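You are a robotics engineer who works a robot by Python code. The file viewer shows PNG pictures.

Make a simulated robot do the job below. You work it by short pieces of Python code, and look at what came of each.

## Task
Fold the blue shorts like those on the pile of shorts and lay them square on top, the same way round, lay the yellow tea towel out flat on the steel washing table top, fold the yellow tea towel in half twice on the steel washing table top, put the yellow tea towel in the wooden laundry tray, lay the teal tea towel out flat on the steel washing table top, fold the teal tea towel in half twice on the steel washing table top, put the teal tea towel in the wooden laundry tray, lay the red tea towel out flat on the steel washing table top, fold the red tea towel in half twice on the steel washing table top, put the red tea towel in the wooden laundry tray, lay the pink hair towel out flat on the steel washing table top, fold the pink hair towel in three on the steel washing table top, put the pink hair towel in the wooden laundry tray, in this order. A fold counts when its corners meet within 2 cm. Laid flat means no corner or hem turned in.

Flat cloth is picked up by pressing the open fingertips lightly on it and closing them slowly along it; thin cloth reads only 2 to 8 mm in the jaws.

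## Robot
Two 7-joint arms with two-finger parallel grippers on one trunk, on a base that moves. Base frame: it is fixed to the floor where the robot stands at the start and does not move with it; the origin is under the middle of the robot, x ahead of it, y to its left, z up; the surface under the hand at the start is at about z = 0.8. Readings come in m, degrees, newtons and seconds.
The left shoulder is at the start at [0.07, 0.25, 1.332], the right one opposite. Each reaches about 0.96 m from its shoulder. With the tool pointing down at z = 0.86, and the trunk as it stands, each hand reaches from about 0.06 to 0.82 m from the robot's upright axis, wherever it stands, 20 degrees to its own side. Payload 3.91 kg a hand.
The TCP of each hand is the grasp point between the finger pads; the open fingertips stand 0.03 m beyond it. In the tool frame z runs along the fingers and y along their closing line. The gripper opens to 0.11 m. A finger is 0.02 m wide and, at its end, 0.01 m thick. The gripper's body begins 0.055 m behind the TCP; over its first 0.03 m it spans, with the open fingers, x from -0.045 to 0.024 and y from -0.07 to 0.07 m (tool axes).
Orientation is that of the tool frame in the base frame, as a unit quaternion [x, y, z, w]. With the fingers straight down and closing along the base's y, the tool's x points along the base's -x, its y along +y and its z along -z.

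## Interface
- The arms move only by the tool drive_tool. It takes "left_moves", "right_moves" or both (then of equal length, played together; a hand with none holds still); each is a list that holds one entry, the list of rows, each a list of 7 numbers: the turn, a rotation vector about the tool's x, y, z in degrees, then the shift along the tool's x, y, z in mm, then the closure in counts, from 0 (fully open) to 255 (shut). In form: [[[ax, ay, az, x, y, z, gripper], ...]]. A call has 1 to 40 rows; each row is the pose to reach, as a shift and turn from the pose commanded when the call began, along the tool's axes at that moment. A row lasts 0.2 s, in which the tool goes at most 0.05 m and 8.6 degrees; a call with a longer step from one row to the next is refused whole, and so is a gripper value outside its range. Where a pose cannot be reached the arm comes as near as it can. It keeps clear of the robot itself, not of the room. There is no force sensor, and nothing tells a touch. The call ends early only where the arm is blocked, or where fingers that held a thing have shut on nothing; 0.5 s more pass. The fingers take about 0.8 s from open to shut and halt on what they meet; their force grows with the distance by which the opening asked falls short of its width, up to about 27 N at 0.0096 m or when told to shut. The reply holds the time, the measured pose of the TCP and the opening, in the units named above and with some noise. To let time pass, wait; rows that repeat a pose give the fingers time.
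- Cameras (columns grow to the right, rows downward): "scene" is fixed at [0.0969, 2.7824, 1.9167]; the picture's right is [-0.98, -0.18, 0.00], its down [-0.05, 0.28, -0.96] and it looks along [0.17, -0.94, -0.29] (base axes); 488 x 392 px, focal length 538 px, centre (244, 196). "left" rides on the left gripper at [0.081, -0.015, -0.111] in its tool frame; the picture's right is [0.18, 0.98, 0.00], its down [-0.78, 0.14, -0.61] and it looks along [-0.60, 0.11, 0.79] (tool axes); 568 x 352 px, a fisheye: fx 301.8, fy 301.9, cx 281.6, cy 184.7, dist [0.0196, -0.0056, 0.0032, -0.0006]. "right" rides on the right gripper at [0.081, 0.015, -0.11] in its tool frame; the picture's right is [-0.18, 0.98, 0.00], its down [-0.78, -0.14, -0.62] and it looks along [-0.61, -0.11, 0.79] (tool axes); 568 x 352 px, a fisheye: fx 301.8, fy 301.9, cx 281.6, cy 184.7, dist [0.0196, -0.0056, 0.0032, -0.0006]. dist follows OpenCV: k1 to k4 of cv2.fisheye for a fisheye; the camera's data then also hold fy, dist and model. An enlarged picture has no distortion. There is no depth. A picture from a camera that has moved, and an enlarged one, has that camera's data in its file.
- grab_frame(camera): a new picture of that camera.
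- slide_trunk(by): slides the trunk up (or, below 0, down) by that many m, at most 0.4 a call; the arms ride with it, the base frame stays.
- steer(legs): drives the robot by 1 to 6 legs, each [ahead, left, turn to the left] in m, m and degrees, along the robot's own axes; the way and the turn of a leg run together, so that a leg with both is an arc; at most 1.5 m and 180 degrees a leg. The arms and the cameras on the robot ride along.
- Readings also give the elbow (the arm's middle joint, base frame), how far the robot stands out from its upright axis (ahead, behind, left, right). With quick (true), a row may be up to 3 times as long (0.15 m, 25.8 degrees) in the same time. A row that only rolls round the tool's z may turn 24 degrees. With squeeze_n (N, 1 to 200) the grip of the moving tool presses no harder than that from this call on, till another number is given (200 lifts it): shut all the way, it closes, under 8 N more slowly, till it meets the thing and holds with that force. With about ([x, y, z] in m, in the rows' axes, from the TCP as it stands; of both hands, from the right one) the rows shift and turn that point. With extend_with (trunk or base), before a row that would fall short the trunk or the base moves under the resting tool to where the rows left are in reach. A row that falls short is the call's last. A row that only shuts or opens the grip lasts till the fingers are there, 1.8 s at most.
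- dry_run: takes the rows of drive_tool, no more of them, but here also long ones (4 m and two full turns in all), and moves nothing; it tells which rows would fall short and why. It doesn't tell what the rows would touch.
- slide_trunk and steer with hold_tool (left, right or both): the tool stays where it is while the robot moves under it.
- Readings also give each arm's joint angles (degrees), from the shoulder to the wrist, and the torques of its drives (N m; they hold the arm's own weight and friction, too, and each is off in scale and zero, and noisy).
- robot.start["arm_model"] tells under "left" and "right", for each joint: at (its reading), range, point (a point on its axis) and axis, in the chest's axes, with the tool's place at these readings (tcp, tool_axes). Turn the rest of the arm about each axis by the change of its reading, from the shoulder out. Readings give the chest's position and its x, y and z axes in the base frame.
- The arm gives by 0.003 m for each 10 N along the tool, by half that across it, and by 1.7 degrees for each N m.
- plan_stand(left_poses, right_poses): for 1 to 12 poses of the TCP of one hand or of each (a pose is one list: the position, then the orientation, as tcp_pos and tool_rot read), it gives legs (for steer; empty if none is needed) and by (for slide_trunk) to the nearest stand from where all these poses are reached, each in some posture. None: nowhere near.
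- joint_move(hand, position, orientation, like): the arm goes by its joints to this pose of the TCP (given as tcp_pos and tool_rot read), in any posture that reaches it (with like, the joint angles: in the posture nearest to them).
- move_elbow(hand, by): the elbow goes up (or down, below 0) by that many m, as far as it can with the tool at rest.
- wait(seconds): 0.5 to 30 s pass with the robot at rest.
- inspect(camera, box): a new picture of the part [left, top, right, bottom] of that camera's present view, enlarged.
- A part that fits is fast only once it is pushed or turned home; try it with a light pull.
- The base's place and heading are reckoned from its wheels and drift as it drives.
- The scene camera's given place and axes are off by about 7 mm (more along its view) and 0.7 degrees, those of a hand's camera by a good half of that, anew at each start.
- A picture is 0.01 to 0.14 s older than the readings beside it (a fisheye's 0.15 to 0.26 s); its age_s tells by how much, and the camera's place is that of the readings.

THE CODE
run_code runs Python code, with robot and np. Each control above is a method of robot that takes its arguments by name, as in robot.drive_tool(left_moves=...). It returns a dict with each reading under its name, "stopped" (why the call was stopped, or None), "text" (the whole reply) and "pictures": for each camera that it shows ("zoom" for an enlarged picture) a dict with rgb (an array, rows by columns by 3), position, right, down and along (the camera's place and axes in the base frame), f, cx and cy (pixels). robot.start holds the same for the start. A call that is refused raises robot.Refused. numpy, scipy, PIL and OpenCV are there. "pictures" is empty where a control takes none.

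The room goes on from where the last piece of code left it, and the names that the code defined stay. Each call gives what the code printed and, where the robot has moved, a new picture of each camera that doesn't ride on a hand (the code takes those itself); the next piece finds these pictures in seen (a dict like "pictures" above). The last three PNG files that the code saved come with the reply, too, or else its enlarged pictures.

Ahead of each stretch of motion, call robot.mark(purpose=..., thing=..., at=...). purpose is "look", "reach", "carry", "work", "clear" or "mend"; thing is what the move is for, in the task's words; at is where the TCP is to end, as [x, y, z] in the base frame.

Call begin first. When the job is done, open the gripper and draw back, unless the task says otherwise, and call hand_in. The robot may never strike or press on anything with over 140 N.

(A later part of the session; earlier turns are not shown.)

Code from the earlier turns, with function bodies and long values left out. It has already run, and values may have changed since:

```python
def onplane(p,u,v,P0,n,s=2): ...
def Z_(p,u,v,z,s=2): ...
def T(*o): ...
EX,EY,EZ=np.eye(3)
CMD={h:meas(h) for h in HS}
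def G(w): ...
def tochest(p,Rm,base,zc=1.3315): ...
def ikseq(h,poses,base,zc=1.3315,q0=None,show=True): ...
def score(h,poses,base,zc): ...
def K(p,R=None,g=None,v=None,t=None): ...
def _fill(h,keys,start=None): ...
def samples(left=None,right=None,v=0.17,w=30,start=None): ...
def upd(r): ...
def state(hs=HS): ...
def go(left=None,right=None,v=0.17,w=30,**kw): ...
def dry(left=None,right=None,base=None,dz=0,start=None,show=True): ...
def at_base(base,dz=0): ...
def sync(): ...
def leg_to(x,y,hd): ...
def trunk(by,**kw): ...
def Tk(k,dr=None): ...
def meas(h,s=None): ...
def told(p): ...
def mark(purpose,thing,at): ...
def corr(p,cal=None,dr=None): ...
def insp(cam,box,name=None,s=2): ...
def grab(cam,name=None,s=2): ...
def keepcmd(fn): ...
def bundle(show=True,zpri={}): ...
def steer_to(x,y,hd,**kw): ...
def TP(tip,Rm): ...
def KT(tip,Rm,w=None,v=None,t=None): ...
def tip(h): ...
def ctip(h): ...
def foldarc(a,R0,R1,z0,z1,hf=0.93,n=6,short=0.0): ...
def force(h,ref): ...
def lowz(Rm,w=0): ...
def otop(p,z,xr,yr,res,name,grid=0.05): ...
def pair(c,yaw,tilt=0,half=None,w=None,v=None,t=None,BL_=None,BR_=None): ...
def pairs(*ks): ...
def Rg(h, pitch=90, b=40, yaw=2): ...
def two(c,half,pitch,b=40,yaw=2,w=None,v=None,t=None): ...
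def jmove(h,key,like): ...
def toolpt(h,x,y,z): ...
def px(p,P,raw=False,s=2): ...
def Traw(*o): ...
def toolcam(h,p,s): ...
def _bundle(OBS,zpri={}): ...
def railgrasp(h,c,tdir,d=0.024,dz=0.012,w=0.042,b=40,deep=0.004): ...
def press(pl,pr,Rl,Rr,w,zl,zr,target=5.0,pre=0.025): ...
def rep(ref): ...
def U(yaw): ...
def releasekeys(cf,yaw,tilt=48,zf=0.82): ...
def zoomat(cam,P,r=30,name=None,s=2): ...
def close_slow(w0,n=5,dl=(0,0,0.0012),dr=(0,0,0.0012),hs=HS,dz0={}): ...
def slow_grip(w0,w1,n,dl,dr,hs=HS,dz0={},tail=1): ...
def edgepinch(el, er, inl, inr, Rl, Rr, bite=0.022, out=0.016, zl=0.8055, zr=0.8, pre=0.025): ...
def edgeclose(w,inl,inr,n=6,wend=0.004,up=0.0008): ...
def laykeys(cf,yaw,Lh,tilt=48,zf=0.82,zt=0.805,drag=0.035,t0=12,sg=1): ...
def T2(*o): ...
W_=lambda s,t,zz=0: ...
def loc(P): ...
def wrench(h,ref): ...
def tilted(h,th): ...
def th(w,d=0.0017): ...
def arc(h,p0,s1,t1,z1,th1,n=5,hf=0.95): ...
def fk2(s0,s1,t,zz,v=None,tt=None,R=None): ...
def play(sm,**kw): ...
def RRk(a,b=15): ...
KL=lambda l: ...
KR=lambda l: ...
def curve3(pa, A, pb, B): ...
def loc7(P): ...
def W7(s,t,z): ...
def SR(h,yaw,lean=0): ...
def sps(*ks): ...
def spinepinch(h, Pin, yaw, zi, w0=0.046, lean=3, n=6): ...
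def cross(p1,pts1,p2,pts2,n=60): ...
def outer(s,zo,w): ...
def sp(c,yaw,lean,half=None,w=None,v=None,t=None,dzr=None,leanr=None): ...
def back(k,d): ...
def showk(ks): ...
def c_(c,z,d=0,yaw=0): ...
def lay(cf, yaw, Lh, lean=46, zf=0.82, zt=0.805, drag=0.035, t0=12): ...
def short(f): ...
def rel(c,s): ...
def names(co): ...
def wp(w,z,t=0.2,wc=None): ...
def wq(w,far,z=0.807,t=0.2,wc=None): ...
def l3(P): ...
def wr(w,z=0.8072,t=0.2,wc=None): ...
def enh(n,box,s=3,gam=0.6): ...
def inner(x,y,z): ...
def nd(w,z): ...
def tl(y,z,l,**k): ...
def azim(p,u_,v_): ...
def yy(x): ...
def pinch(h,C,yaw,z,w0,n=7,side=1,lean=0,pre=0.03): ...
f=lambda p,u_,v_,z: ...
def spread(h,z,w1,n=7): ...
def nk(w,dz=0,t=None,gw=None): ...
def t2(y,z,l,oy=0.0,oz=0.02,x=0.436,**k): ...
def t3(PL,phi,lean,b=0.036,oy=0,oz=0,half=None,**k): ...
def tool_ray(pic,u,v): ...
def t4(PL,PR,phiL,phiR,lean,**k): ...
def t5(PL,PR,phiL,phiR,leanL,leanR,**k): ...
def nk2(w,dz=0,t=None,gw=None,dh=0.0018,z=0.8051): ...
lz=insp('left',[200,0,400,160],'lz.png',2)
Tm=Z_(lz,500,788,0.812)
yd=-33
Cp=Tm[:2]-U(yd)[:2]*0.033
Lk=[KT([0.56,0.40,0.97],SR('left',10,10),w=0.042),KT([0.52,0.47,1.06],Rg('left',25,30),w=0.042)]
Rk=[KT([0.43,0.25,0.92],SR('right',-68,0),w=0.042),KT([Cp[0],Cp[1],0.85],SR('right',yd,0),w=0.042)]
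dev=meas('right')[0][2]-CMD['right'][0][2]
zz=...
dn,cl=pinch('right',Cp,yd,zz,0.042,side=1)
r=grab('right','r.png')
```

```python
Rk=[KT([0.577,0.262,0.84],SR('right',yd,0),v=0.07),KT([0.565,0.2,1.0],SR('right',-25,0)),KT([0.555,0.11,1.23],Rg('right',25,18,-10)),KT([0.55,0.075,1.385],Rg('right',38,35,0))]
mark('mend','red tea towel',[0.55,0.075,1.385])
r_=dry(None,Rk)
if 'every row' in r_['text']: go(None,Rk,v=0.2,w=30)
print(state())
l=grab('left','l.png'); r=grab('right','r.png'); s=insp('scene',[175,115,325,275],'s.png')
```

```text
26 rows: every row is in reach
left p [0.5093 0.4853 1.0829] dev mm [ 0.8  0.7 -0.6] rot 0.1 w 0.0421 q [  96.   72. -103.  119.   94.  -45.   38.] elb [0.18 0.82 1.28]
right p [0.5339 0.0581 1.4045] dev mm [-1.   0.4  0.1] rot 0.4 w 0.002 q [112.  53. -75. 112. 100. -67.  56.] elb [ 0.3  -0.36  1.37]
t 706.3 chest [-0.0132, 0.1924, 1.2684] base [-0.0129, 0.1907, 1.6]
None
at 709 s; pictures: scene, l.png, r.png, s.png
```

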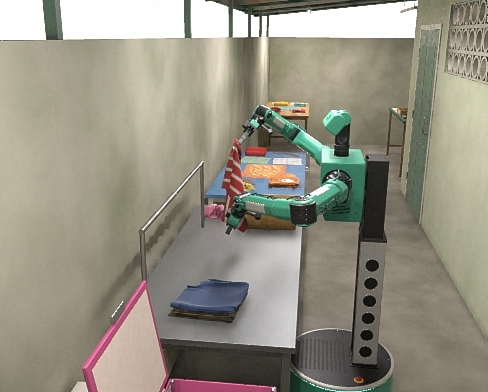

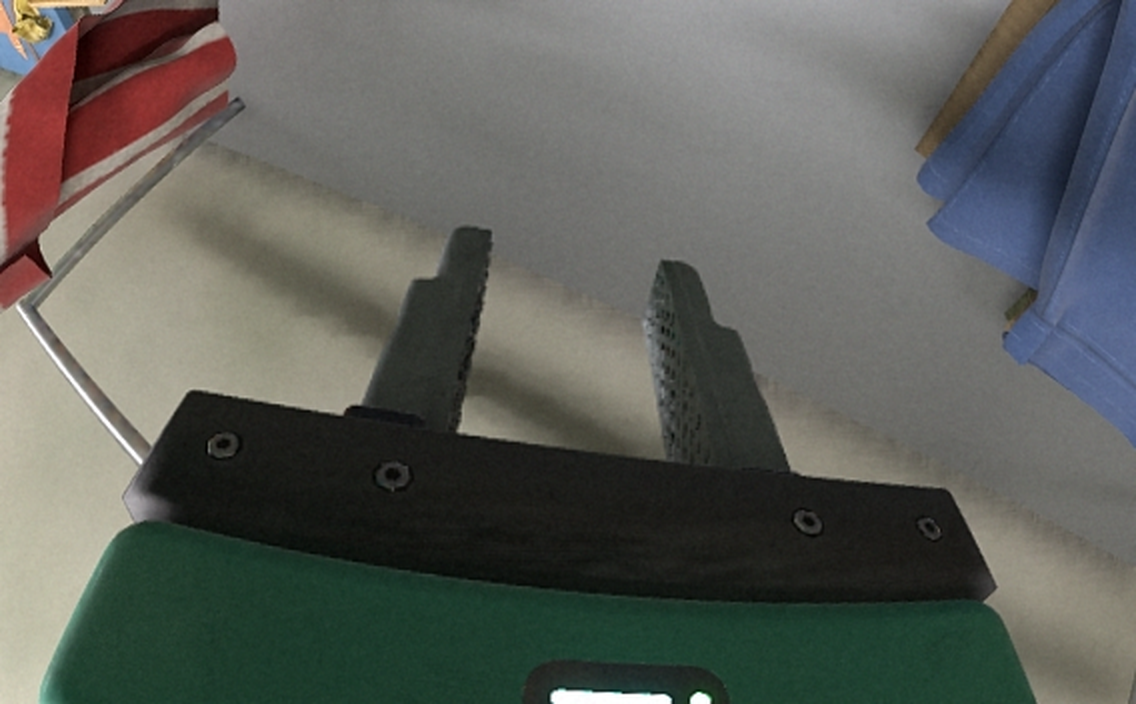

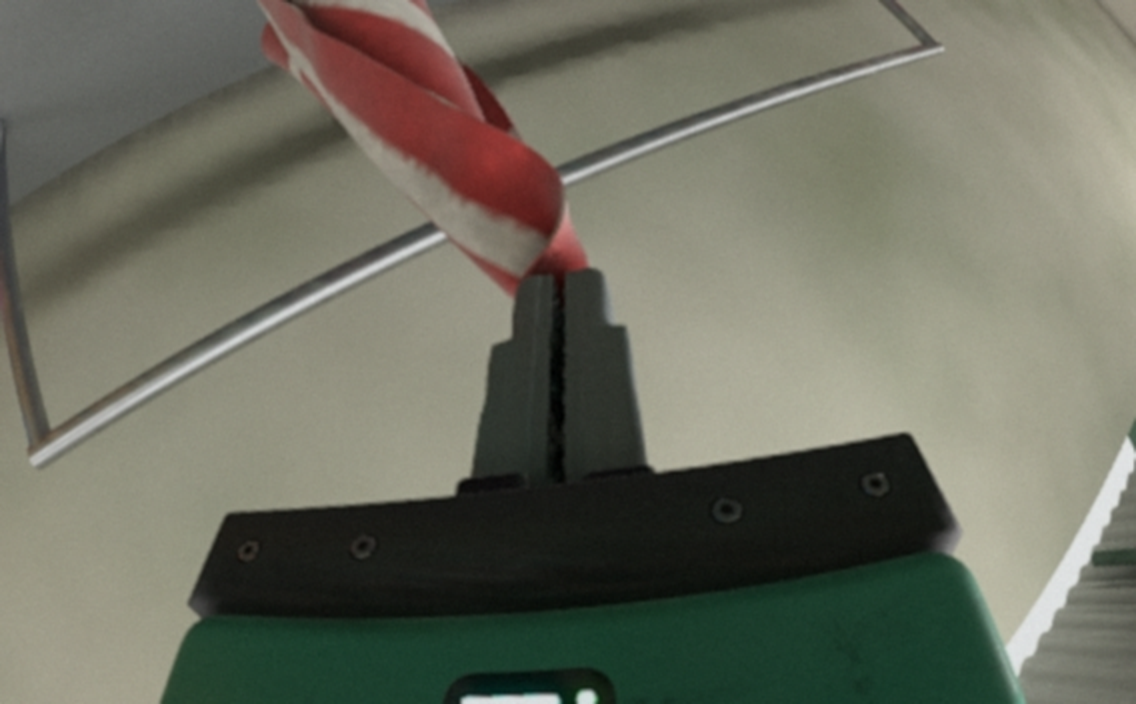

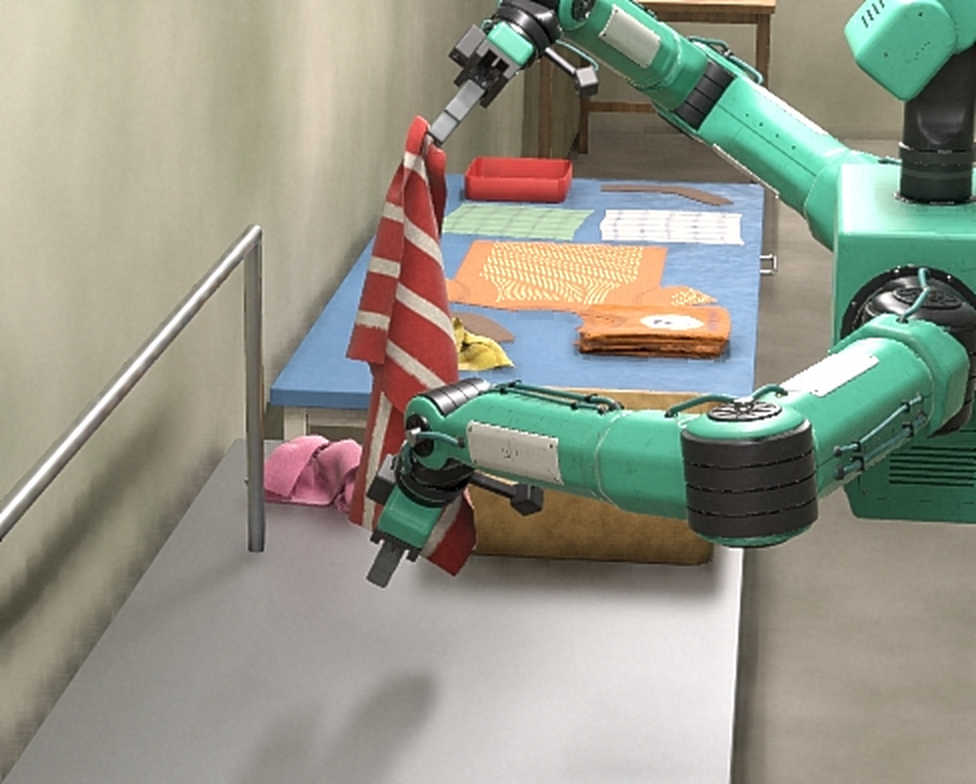

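```python
lz=insp('left',[0,60,120,180],'lz.png',2); sz=insp('scene',[212,130,262,200],'sz.png',2)
print(T((l,51,275),(s,347,358)))
```

```text
(array([0.6457, 0.0844, 1.1474]), [0.0049, 0.0049])
at 710 s; pictures: lz.png, sz.png
```

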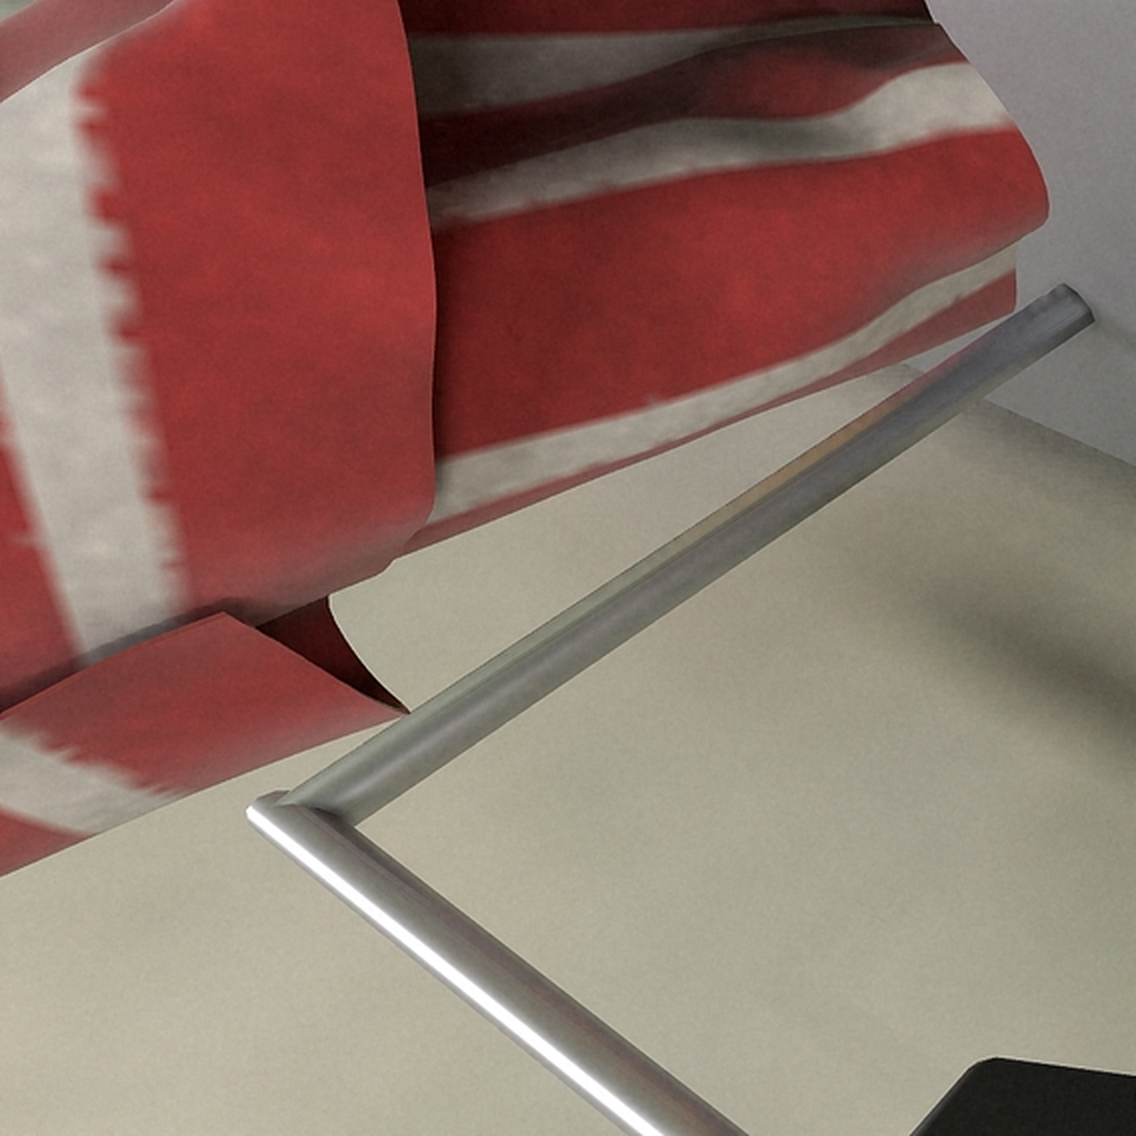

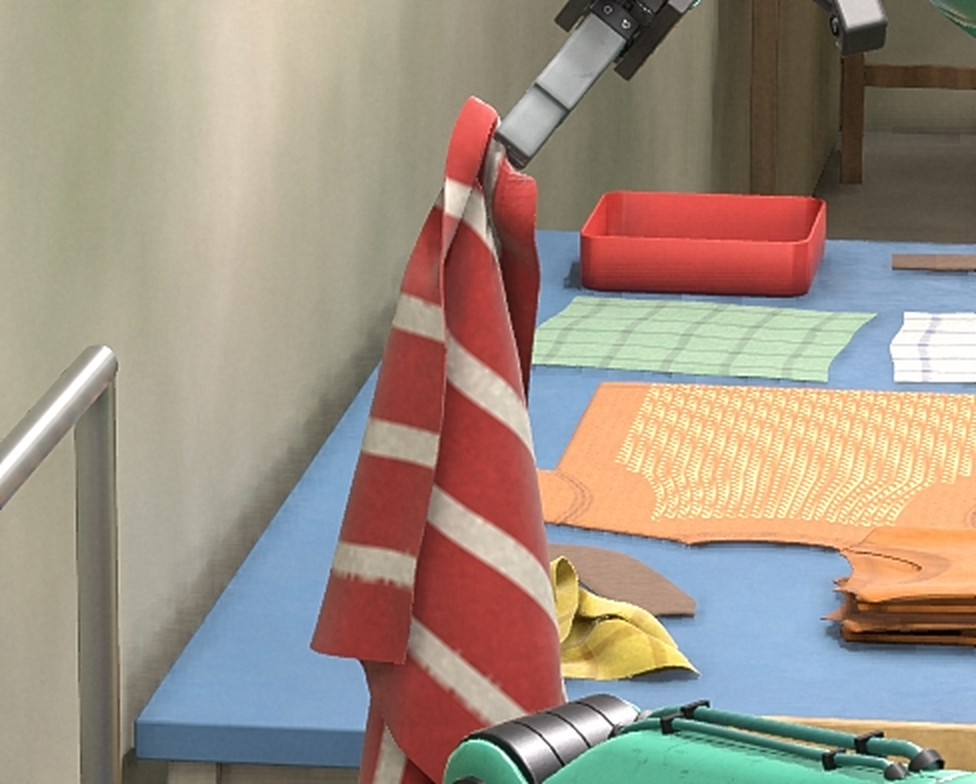

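```python
print('T+',T((lz,223,612),(sz,404,662)))
print('fold',T((lz,410,714),(sz,312,648)))
print('hem stripe',T((lz,2,712),(sz,414,587)))
print('body stripe low edge',T((lz,190,600),(sz,411,655)))
print('flap stripe',T((lz,185,790),(sz,333,575)))
s2=insp('scene',[212,180,262,250],'s2.png',2)
```

```text
T+ (array([0.5959, 0.1074, 1.1497]), [0.0051, 0.0051])
fold (array([0.6467, 0.0773, 1.1461]), [0.0046, 0.0046])
hem stripe (array([0.5902, 0.1102, 1.1864]), [0.0047, 0.0047])
body stripe low edge (array([0.5935, 0.1023, 1.1516]), [0.0049, 0.0049])
flap stripe (array([0.6333, 0.0825, 1.1845]), [0.0062, 0.0062])
at 710 s; pictures: s2.png
```

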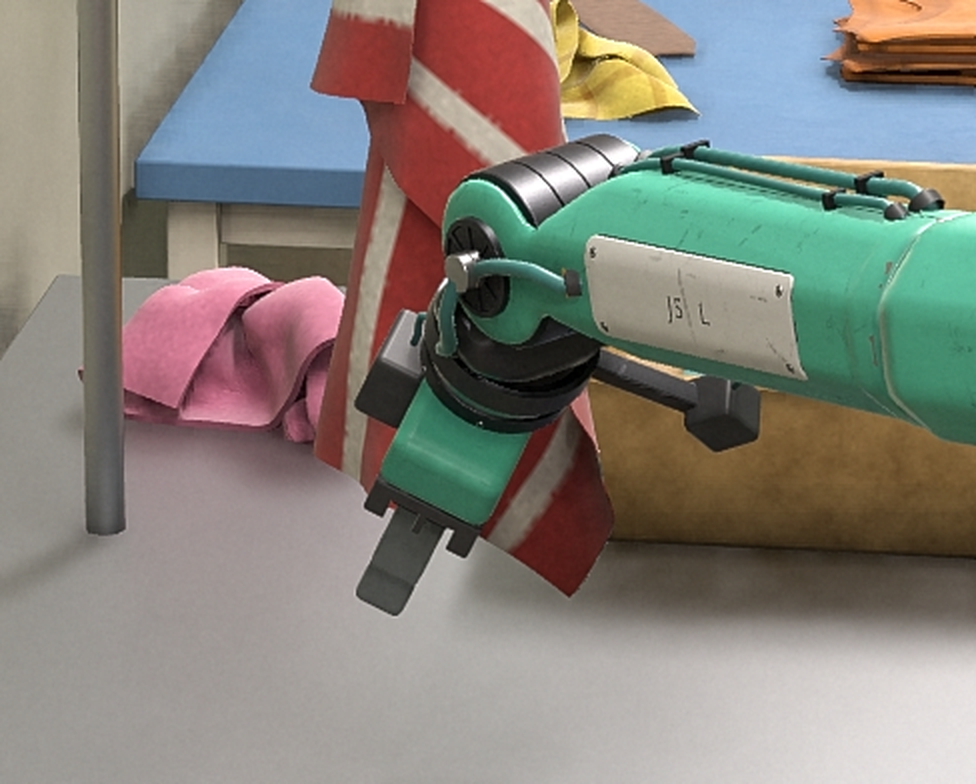

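```python
def Rh(yd,e=0,up=False):
    z=np.cos(np.radians(e))*U(yd)+np.sin(np.radians(e))*EZ
    x=np.sin(np.radians(e))*U(yd)-np.cos(np.radians(e))*EZ
    if up: x=-x
    return np.column_stack([x,np.cross(z,x),z])
Tp=np.array([0.588,0.107,1.15])
Lk=[KT([0.52,0.30,1.12],Rg('left',40,60),w=0.03),KT(Tp-U(-35)*0.07+U(55)*0.012+EZ*0.015,Rh(-35,0),w=0.03)]
r_=dry(Lk)
r2=dry(Lk+[KT(Tp+U(-35)*0.028+EZ*0.02,Rh(-35,0)),KT([0.59,0.24,1.24],Rg('left',35,70)),KT([0.58,0.315,1.34],Rg('left',28,35))])
```

```text
15 rows: every row is in reach
35 rows: every row is in reach
at 710 s; pictures: scene
```

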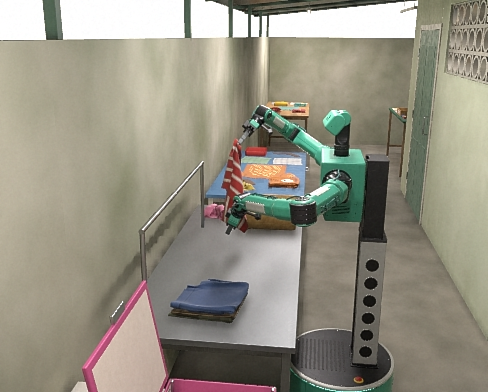

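```python
mark('reach','red tea towel',(Tp-U(-35)*0.1).tolist())
go(Lk,None,v=0.2,w=36)
print(state())
l2=grab('left','l.png'); lz2=insp('left',[170,0,390,200],'lz.png',2); s=insp('scene',[205,150,285,240],'s.png')
```

```text
left p [0.5145 0.1747 1.1652] dev mm [1.5 0.5 0.2] rot 0.4 w 0.032 q [ 58.  31. -76. 128. -14. -55.  74.] elb [0.34 0.64 1.09]
right p [0.5342 0.0573 1.4043] dev mm [-0.7 -0.4 -0.1] rot 0.3 w 0.002 q [112.  53. -75. 112. 100. -67.  56.] elb [ 0.3  -0.36  1.37]
t 713.8 chest [-0.013, 0.1911, 1.2692] base [-0.0129, 0.1907, 1.6]
None
at 714 s; pictures: scene, l.png, lz.png, s.png
```

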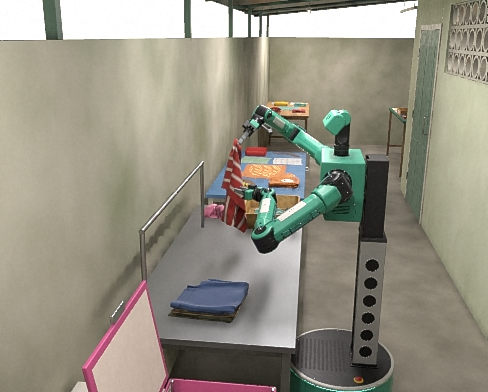

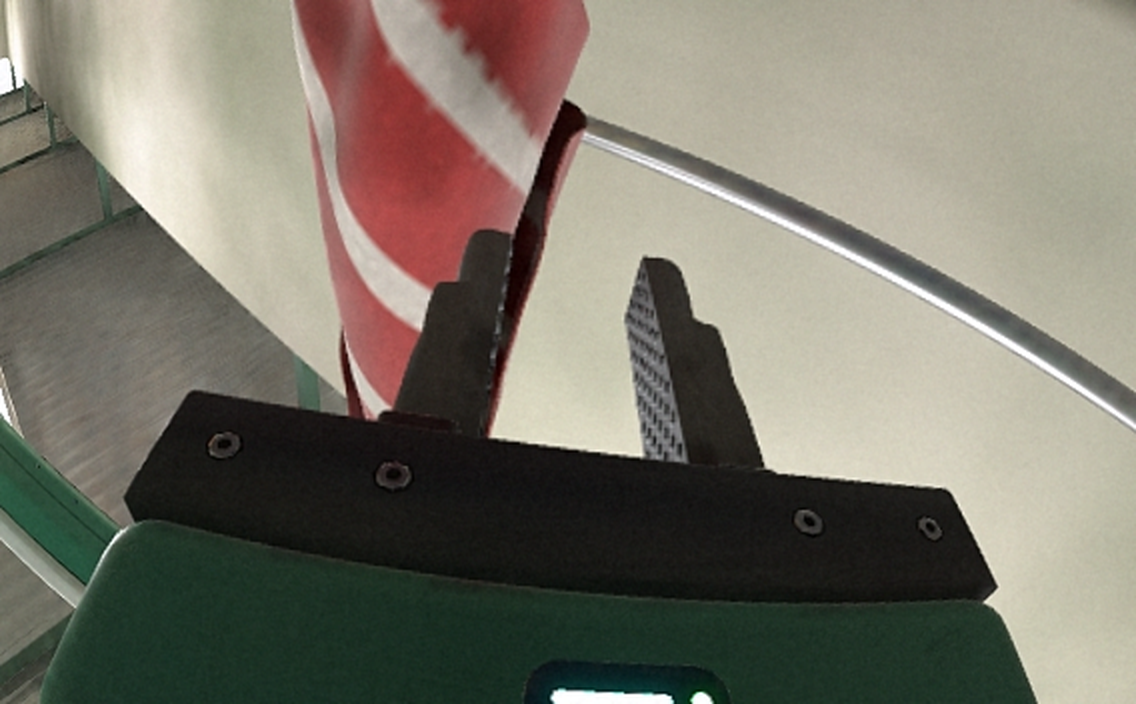

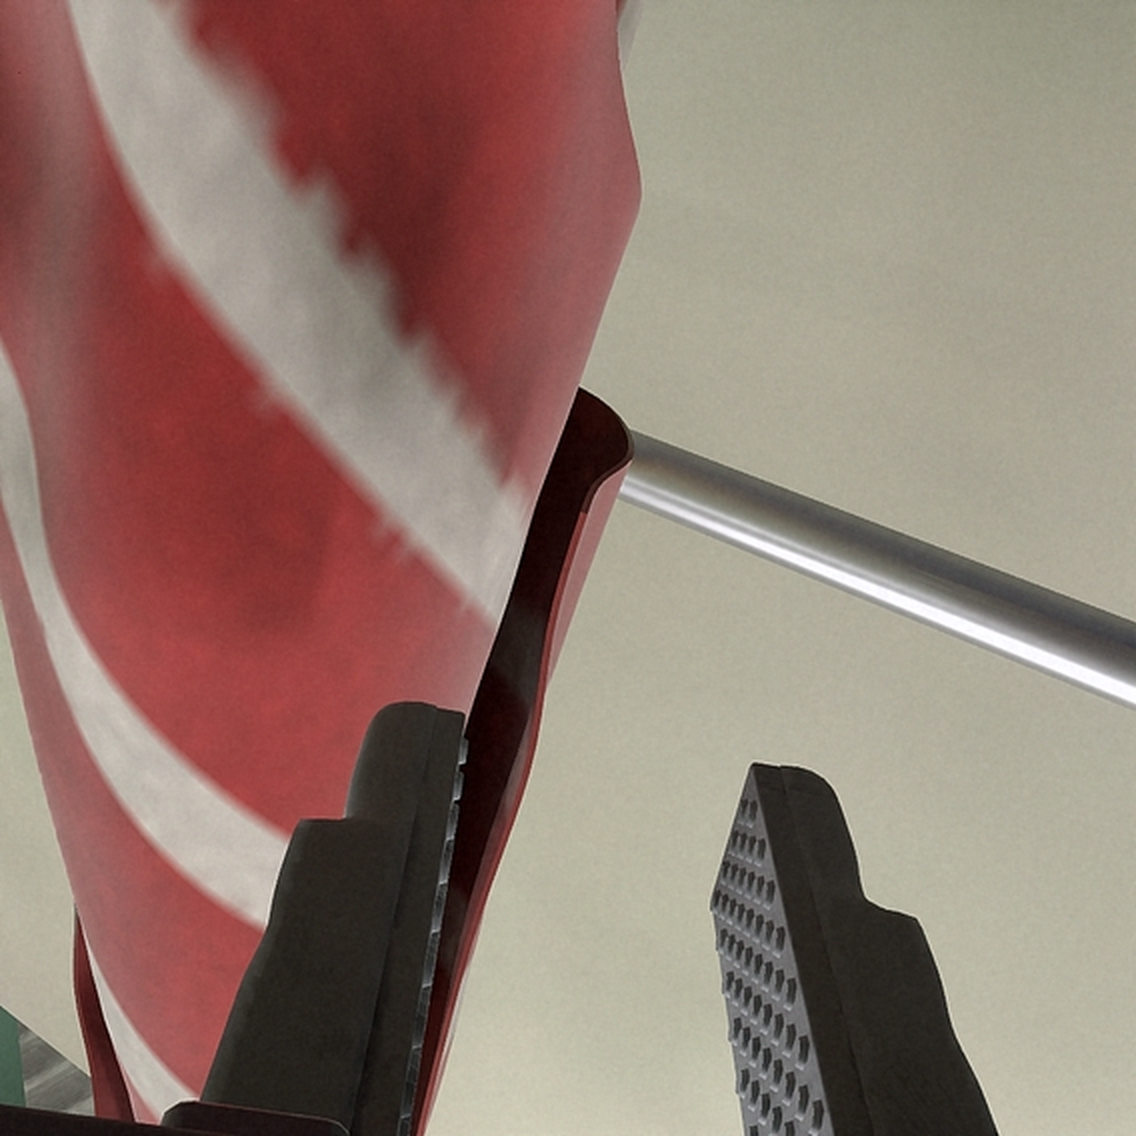

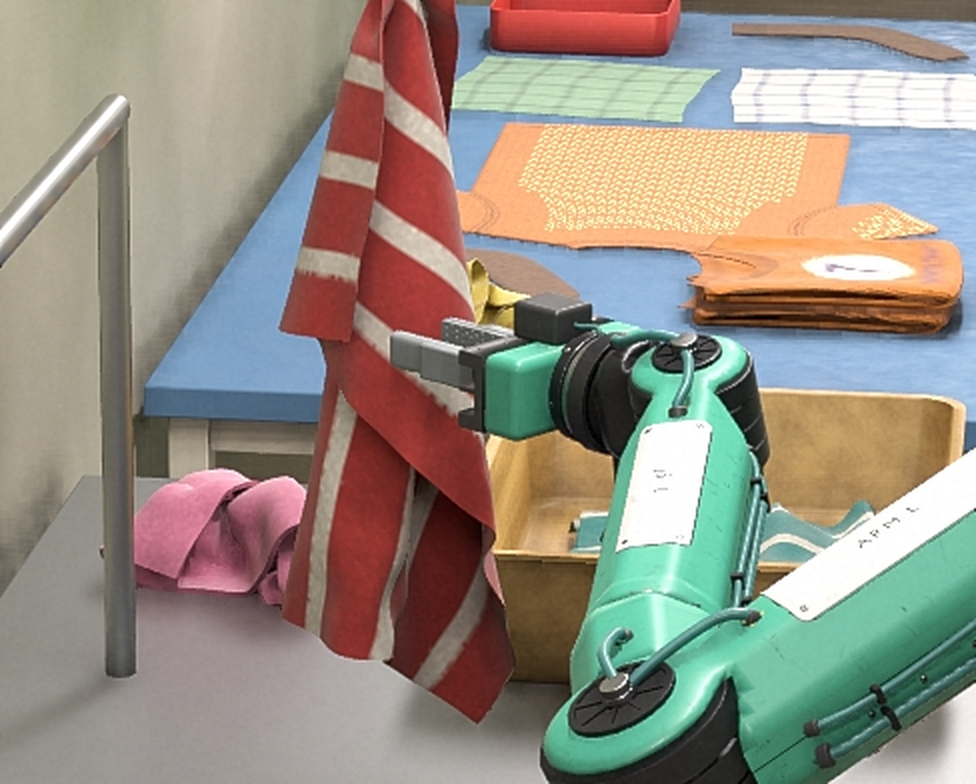

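```python
A,eA=T((lz,223,612),(lz2,584,512)); print(A,eA)
B,eB=T((lz,410,714),(lz2,630,440)); print(B,eB)
pL,RL=CMD['left']
print('tool',RL.T@(A-pL),RL.T@(B-pL))
d=RL[:,2]
for p_ in [(584,512),(555,610),(543,680),(520,800)]:
    X=onplane(lz2,p_[0],p_[1],A,d); print(p_,np.round(RL.T@(X-pL),4))
for p_ in [(540,500),(510,590),(485,680)]:
    X=onplane(lz2,p_[0],p_[1],A-0.01*d,d); print('body',p_,np.round(RL.T@(X-pL),4))
for p_ in [(463,712),(755,765)]:
    X=onplane(lz2,p_[0],p_[1],pL+0.03*d,d); print('finger',p_,np.round(RL.T@(X-pL),4))
```

```text
[0.5869 0.1183 1.1518] [0.0009, 0.0009]
[0.6306 0.099  1.15  ] [0.001, 0.001]
tool [ 0.0132 -0.0034  0.0927] [0.015  0.0058 0.1395]
(584, 512) [ 0.0141 -0.003   0.0927]
(555, 610) [-0.0016 -0.0048  0.0927]
(543, 680) [-0.0134 -0.0048  0.0927]
(520, 800) [-0.0358 -0.0051  0.0927]
body (540, 500) [ 0.0175 -0.0101  0.0827]
body (510, 590) [ 0.004  -0.0124  0.0827]
body (485, 680) [-0.0107 -0.0141  0.0827]
finger (463, 712) [ 0.0082 -0.0162  0.03  ]
finger (755, 765) [0.0078 0.0183 0.03  ]
at 714 s; pictures: none, as the robot has not moved
```

```python
Rn=Rh(-33,22); yv=Rn[:,1]
hem=pL+RL@np.array([-0.004,-0.0047,0.0927])   # hem 18 mm above the corner
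w0=0.032
def at(s,w=w0,off=0.0032,**k): return KT(hem+Rn[:,2]*s+yv*(w/2-off),Rn,w=w,**k)
go([at(-0.025),at(0.0,v=0.05),at(0.026,v=0.05)],None,v=0.1,w=30)
print(state())
l2=grab('left','l.png'); lz2=insp('left',[190,40,390,220],'lz.png',2); s=insp('scene',[210,160,260,215],'s.png')
```

```text
left p [0.5913 0.1299 1.1667] dev mm [ 1.2 -0.  -0.8] rot 0.1 w 0.032 q [ 47.  18. -68. 106. -55. -38.  94.] elb [0.33 0.56 1.01]
right p [0.5341 0.057  1.4043] dev mm [-0.8 -0.7 -0.1] rot 0.3 w 0.002 q [112.  53. -75. 112. 100. -67.  56.] elb [ 0.3  -0.36  1.37]
t 716.2 chest [-0.0128, 0.1909, 1.2693] base [-0.0129, 0.1907, 1.6]
None
at 718 s; pictures: scene, l.png, lz.png, s.png
```

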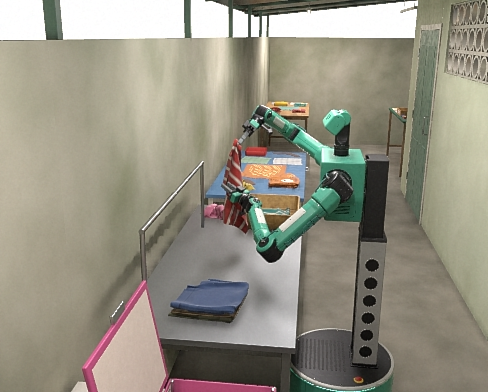

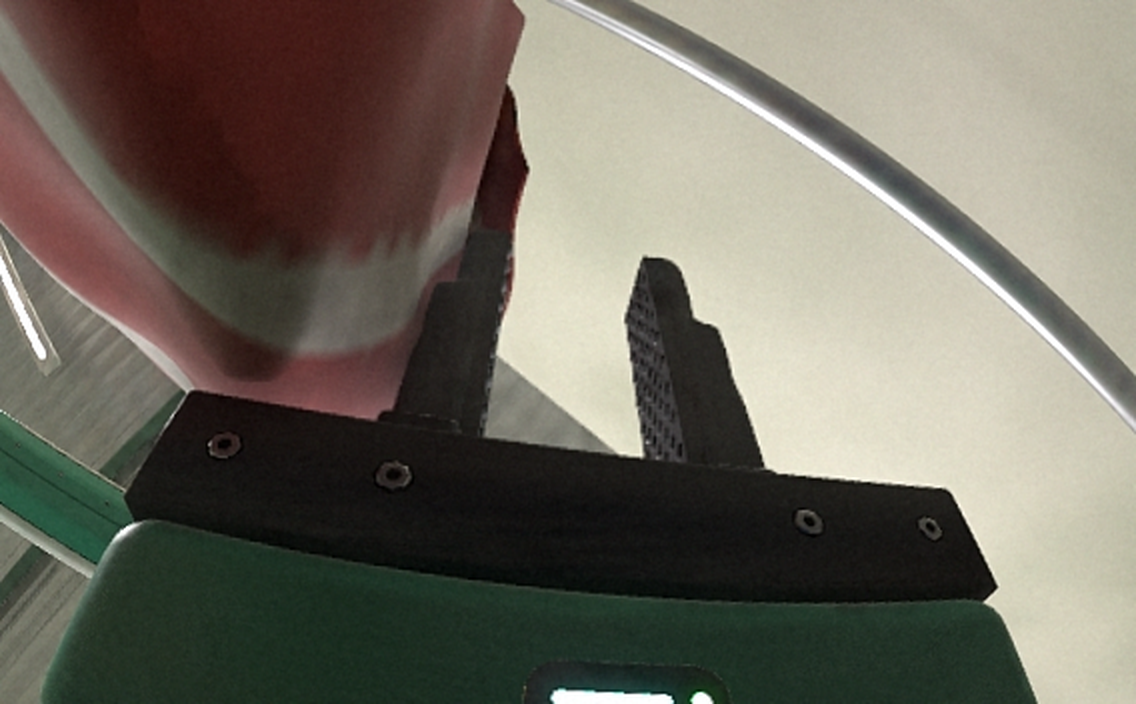

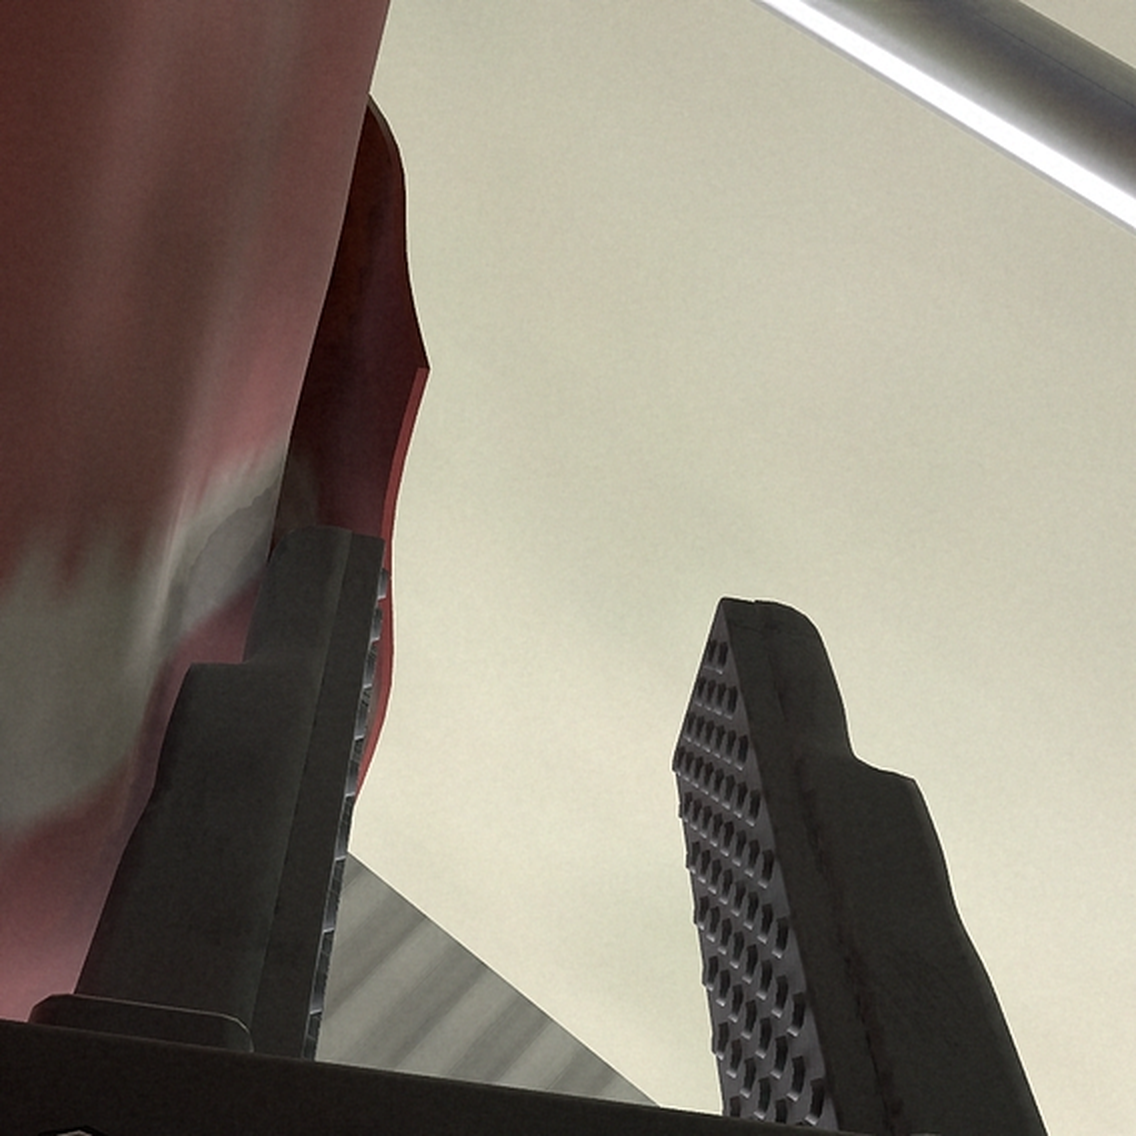

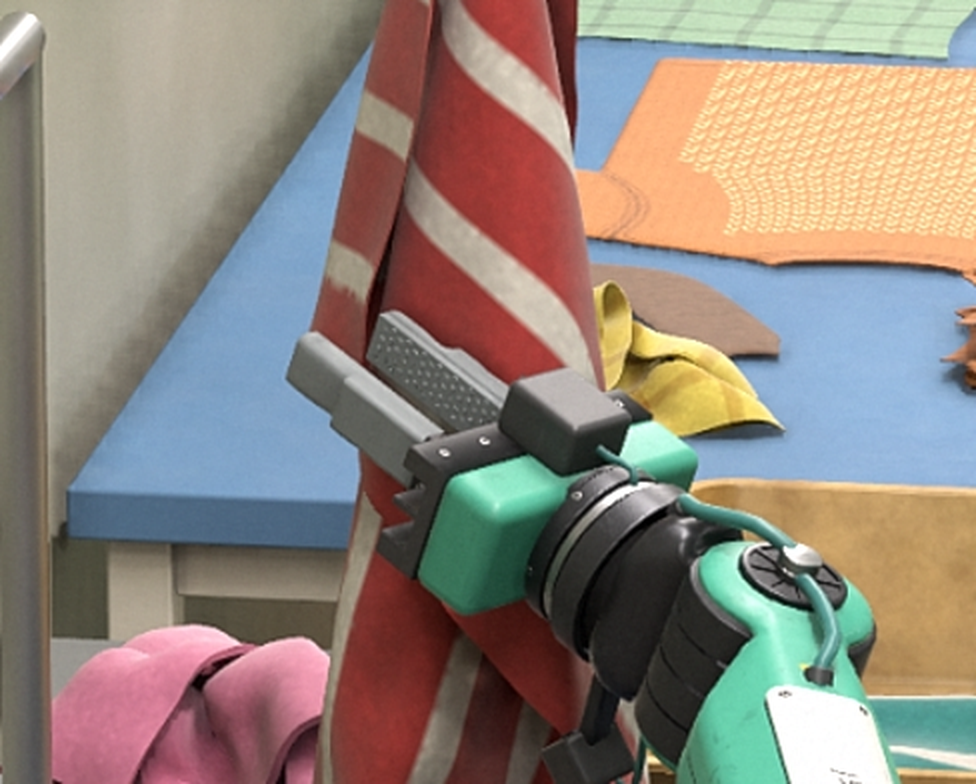

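```python
pL,RL=CMD['left']
Fi=pL+0.03*RL[:,2]-0.016*RL[:,1]     # inner pad's tip
Rn=Rh(-50,20)
def at2(s,off=0,w=0.032,**k): return KT(Fi+Rn[:,2]*s+Rn[:,1]*(w/2+off),Rn,w=w,**k)
go([at2(0.0,-0.001,t=0.8),at2(0.012,-0.001,v=0.04)],None,v=0.1,w=30)
print(state())
l2=grab('left','l.png'); lz2=insp('left',[190,40,390,220],'lz.png',2); s=insp('scene',[210,160,260,215],'s.png')
```

```text
left p [0.6067 0.1244 1.172 ] dev mm [ 1.4  0.5 -0.6] rot 0.4 w 0.032 q [ 50.  21. -64. 102. -59. -16. 109.] elb [0.34 0.58 1.03]
right p [0.5343 0.0569 1.4042] dev mm [-0.6 -0.8 -0.2] rot 0.3 w 0.002 q [112.  53. -75. 112. 100. -67.  56.] elb [ 0.3  -0.36  1.37]
t 719.4 chest [-0.0126, 0.1907, 1.2697] base [-0.0129, 0.1907, 1.6]
None
at 720 s; pictures: scene, l.png, lz.png, s.png
```

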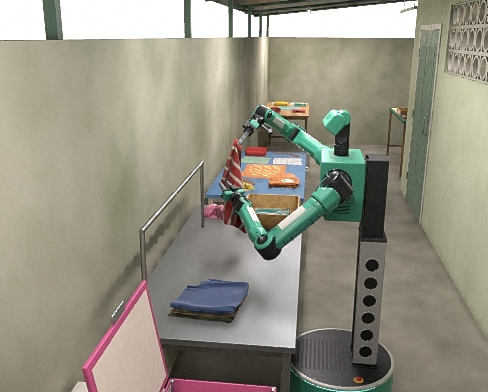

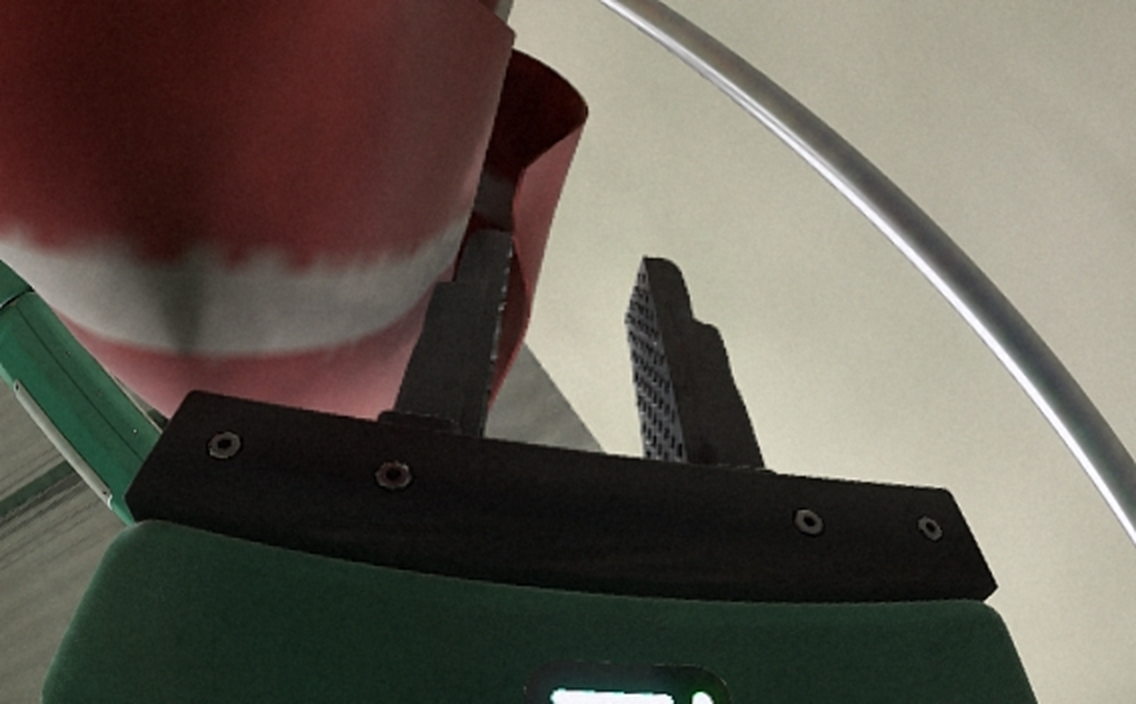

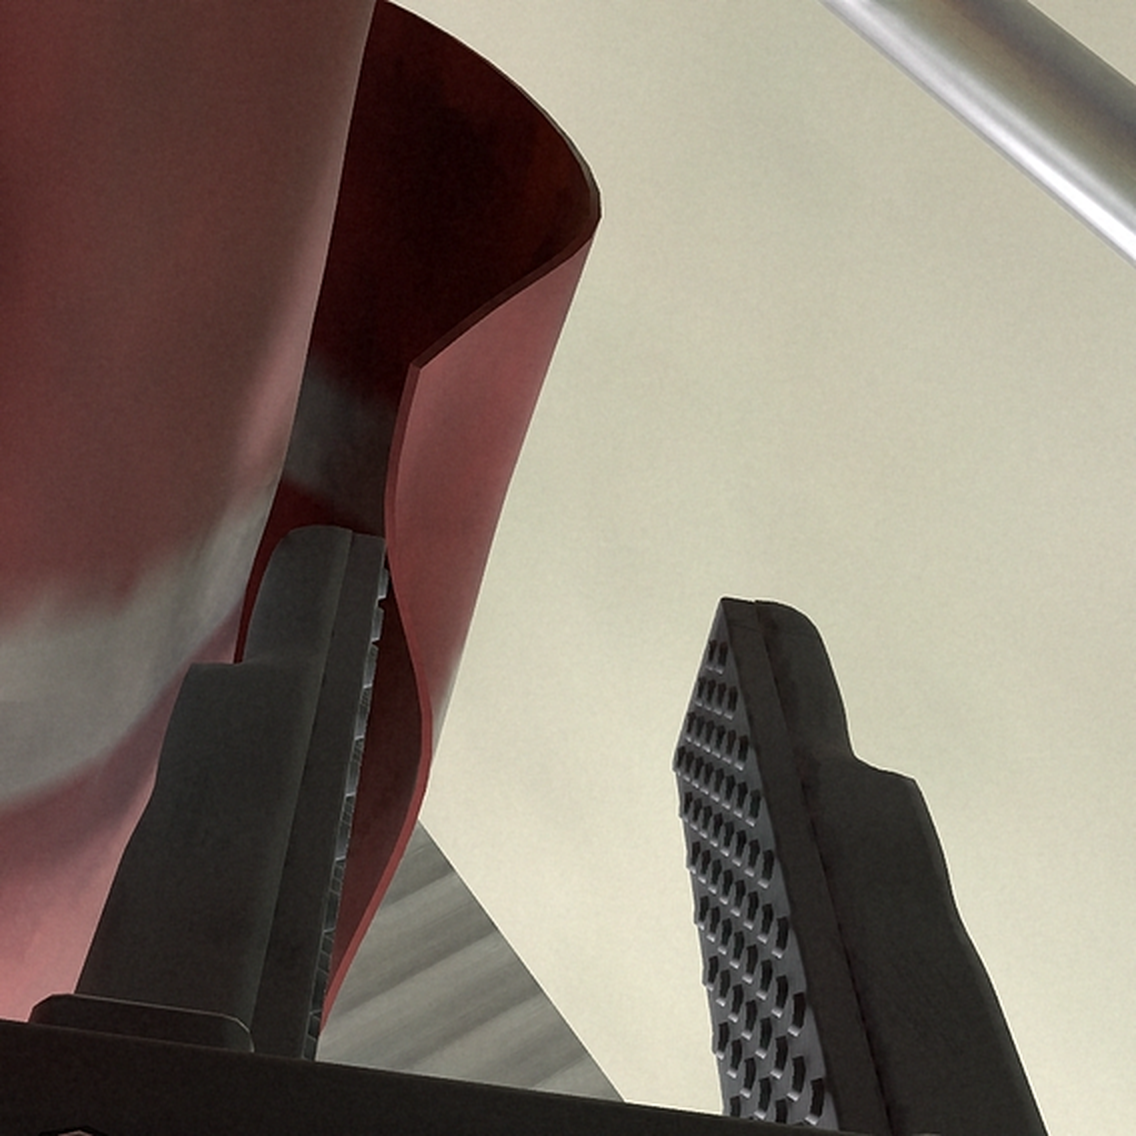

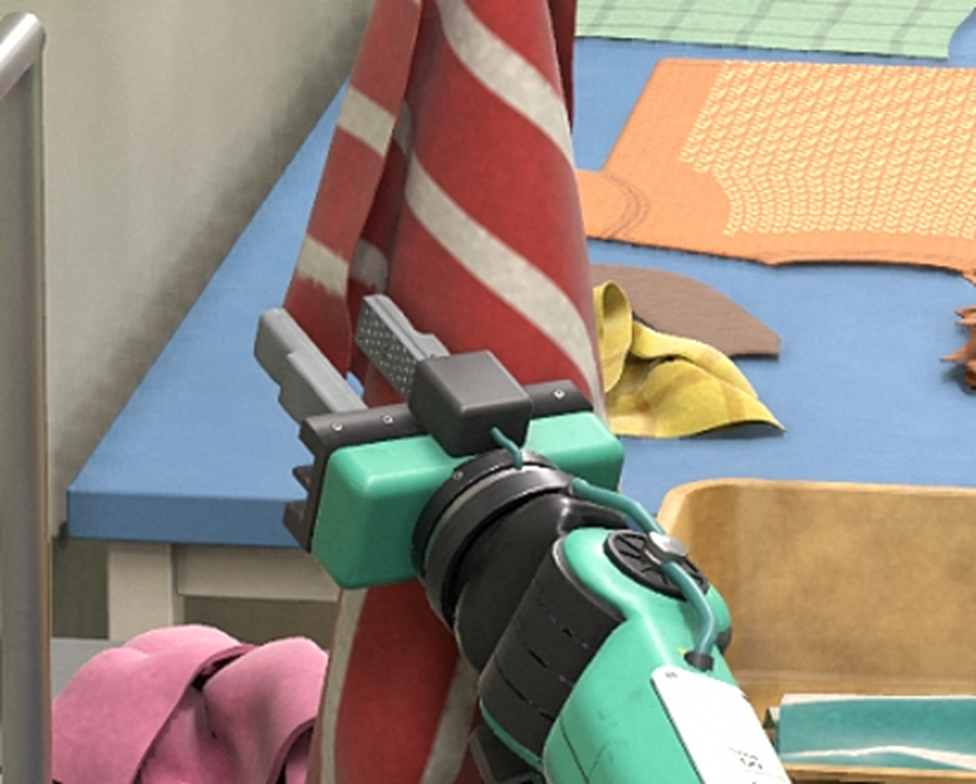

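```python
go([at2(0.004,-0.006,v=0.03),at2(0.002,-0.011,v=0.03)],None,v=0.1,w=30)
print(state())
l2=grab('left','l.png'); lz2=insp('left',[190,40,390,220],'lz.png',2); s=insp('scene',[210,160,260,215],'s.png')
```

```text
left p [0.593  0.1252 1.1682] dev mm [ 1.4  0.5 -1. ] rot 0.5 w 0.032 q [ 49.  22. -65. 104. -58. -18. 108.] elb [0.33 0.58 1.03]
right p [0.5342 0.057  1.4043] dev mm [-0.7 -0.7 -0.1] rot 0.3 w 0.002 q [112.  53. -75. 112. 100. -67.  56.] elb [ 0.3  -0.36  1.37]
t 721.1 chest [-0.0127, 0.1909, 1.2697] base [-0.0129, 0.1907, 1.6]
None
at 723 s; pictures: scene, l.png, lz.png, s.png
```

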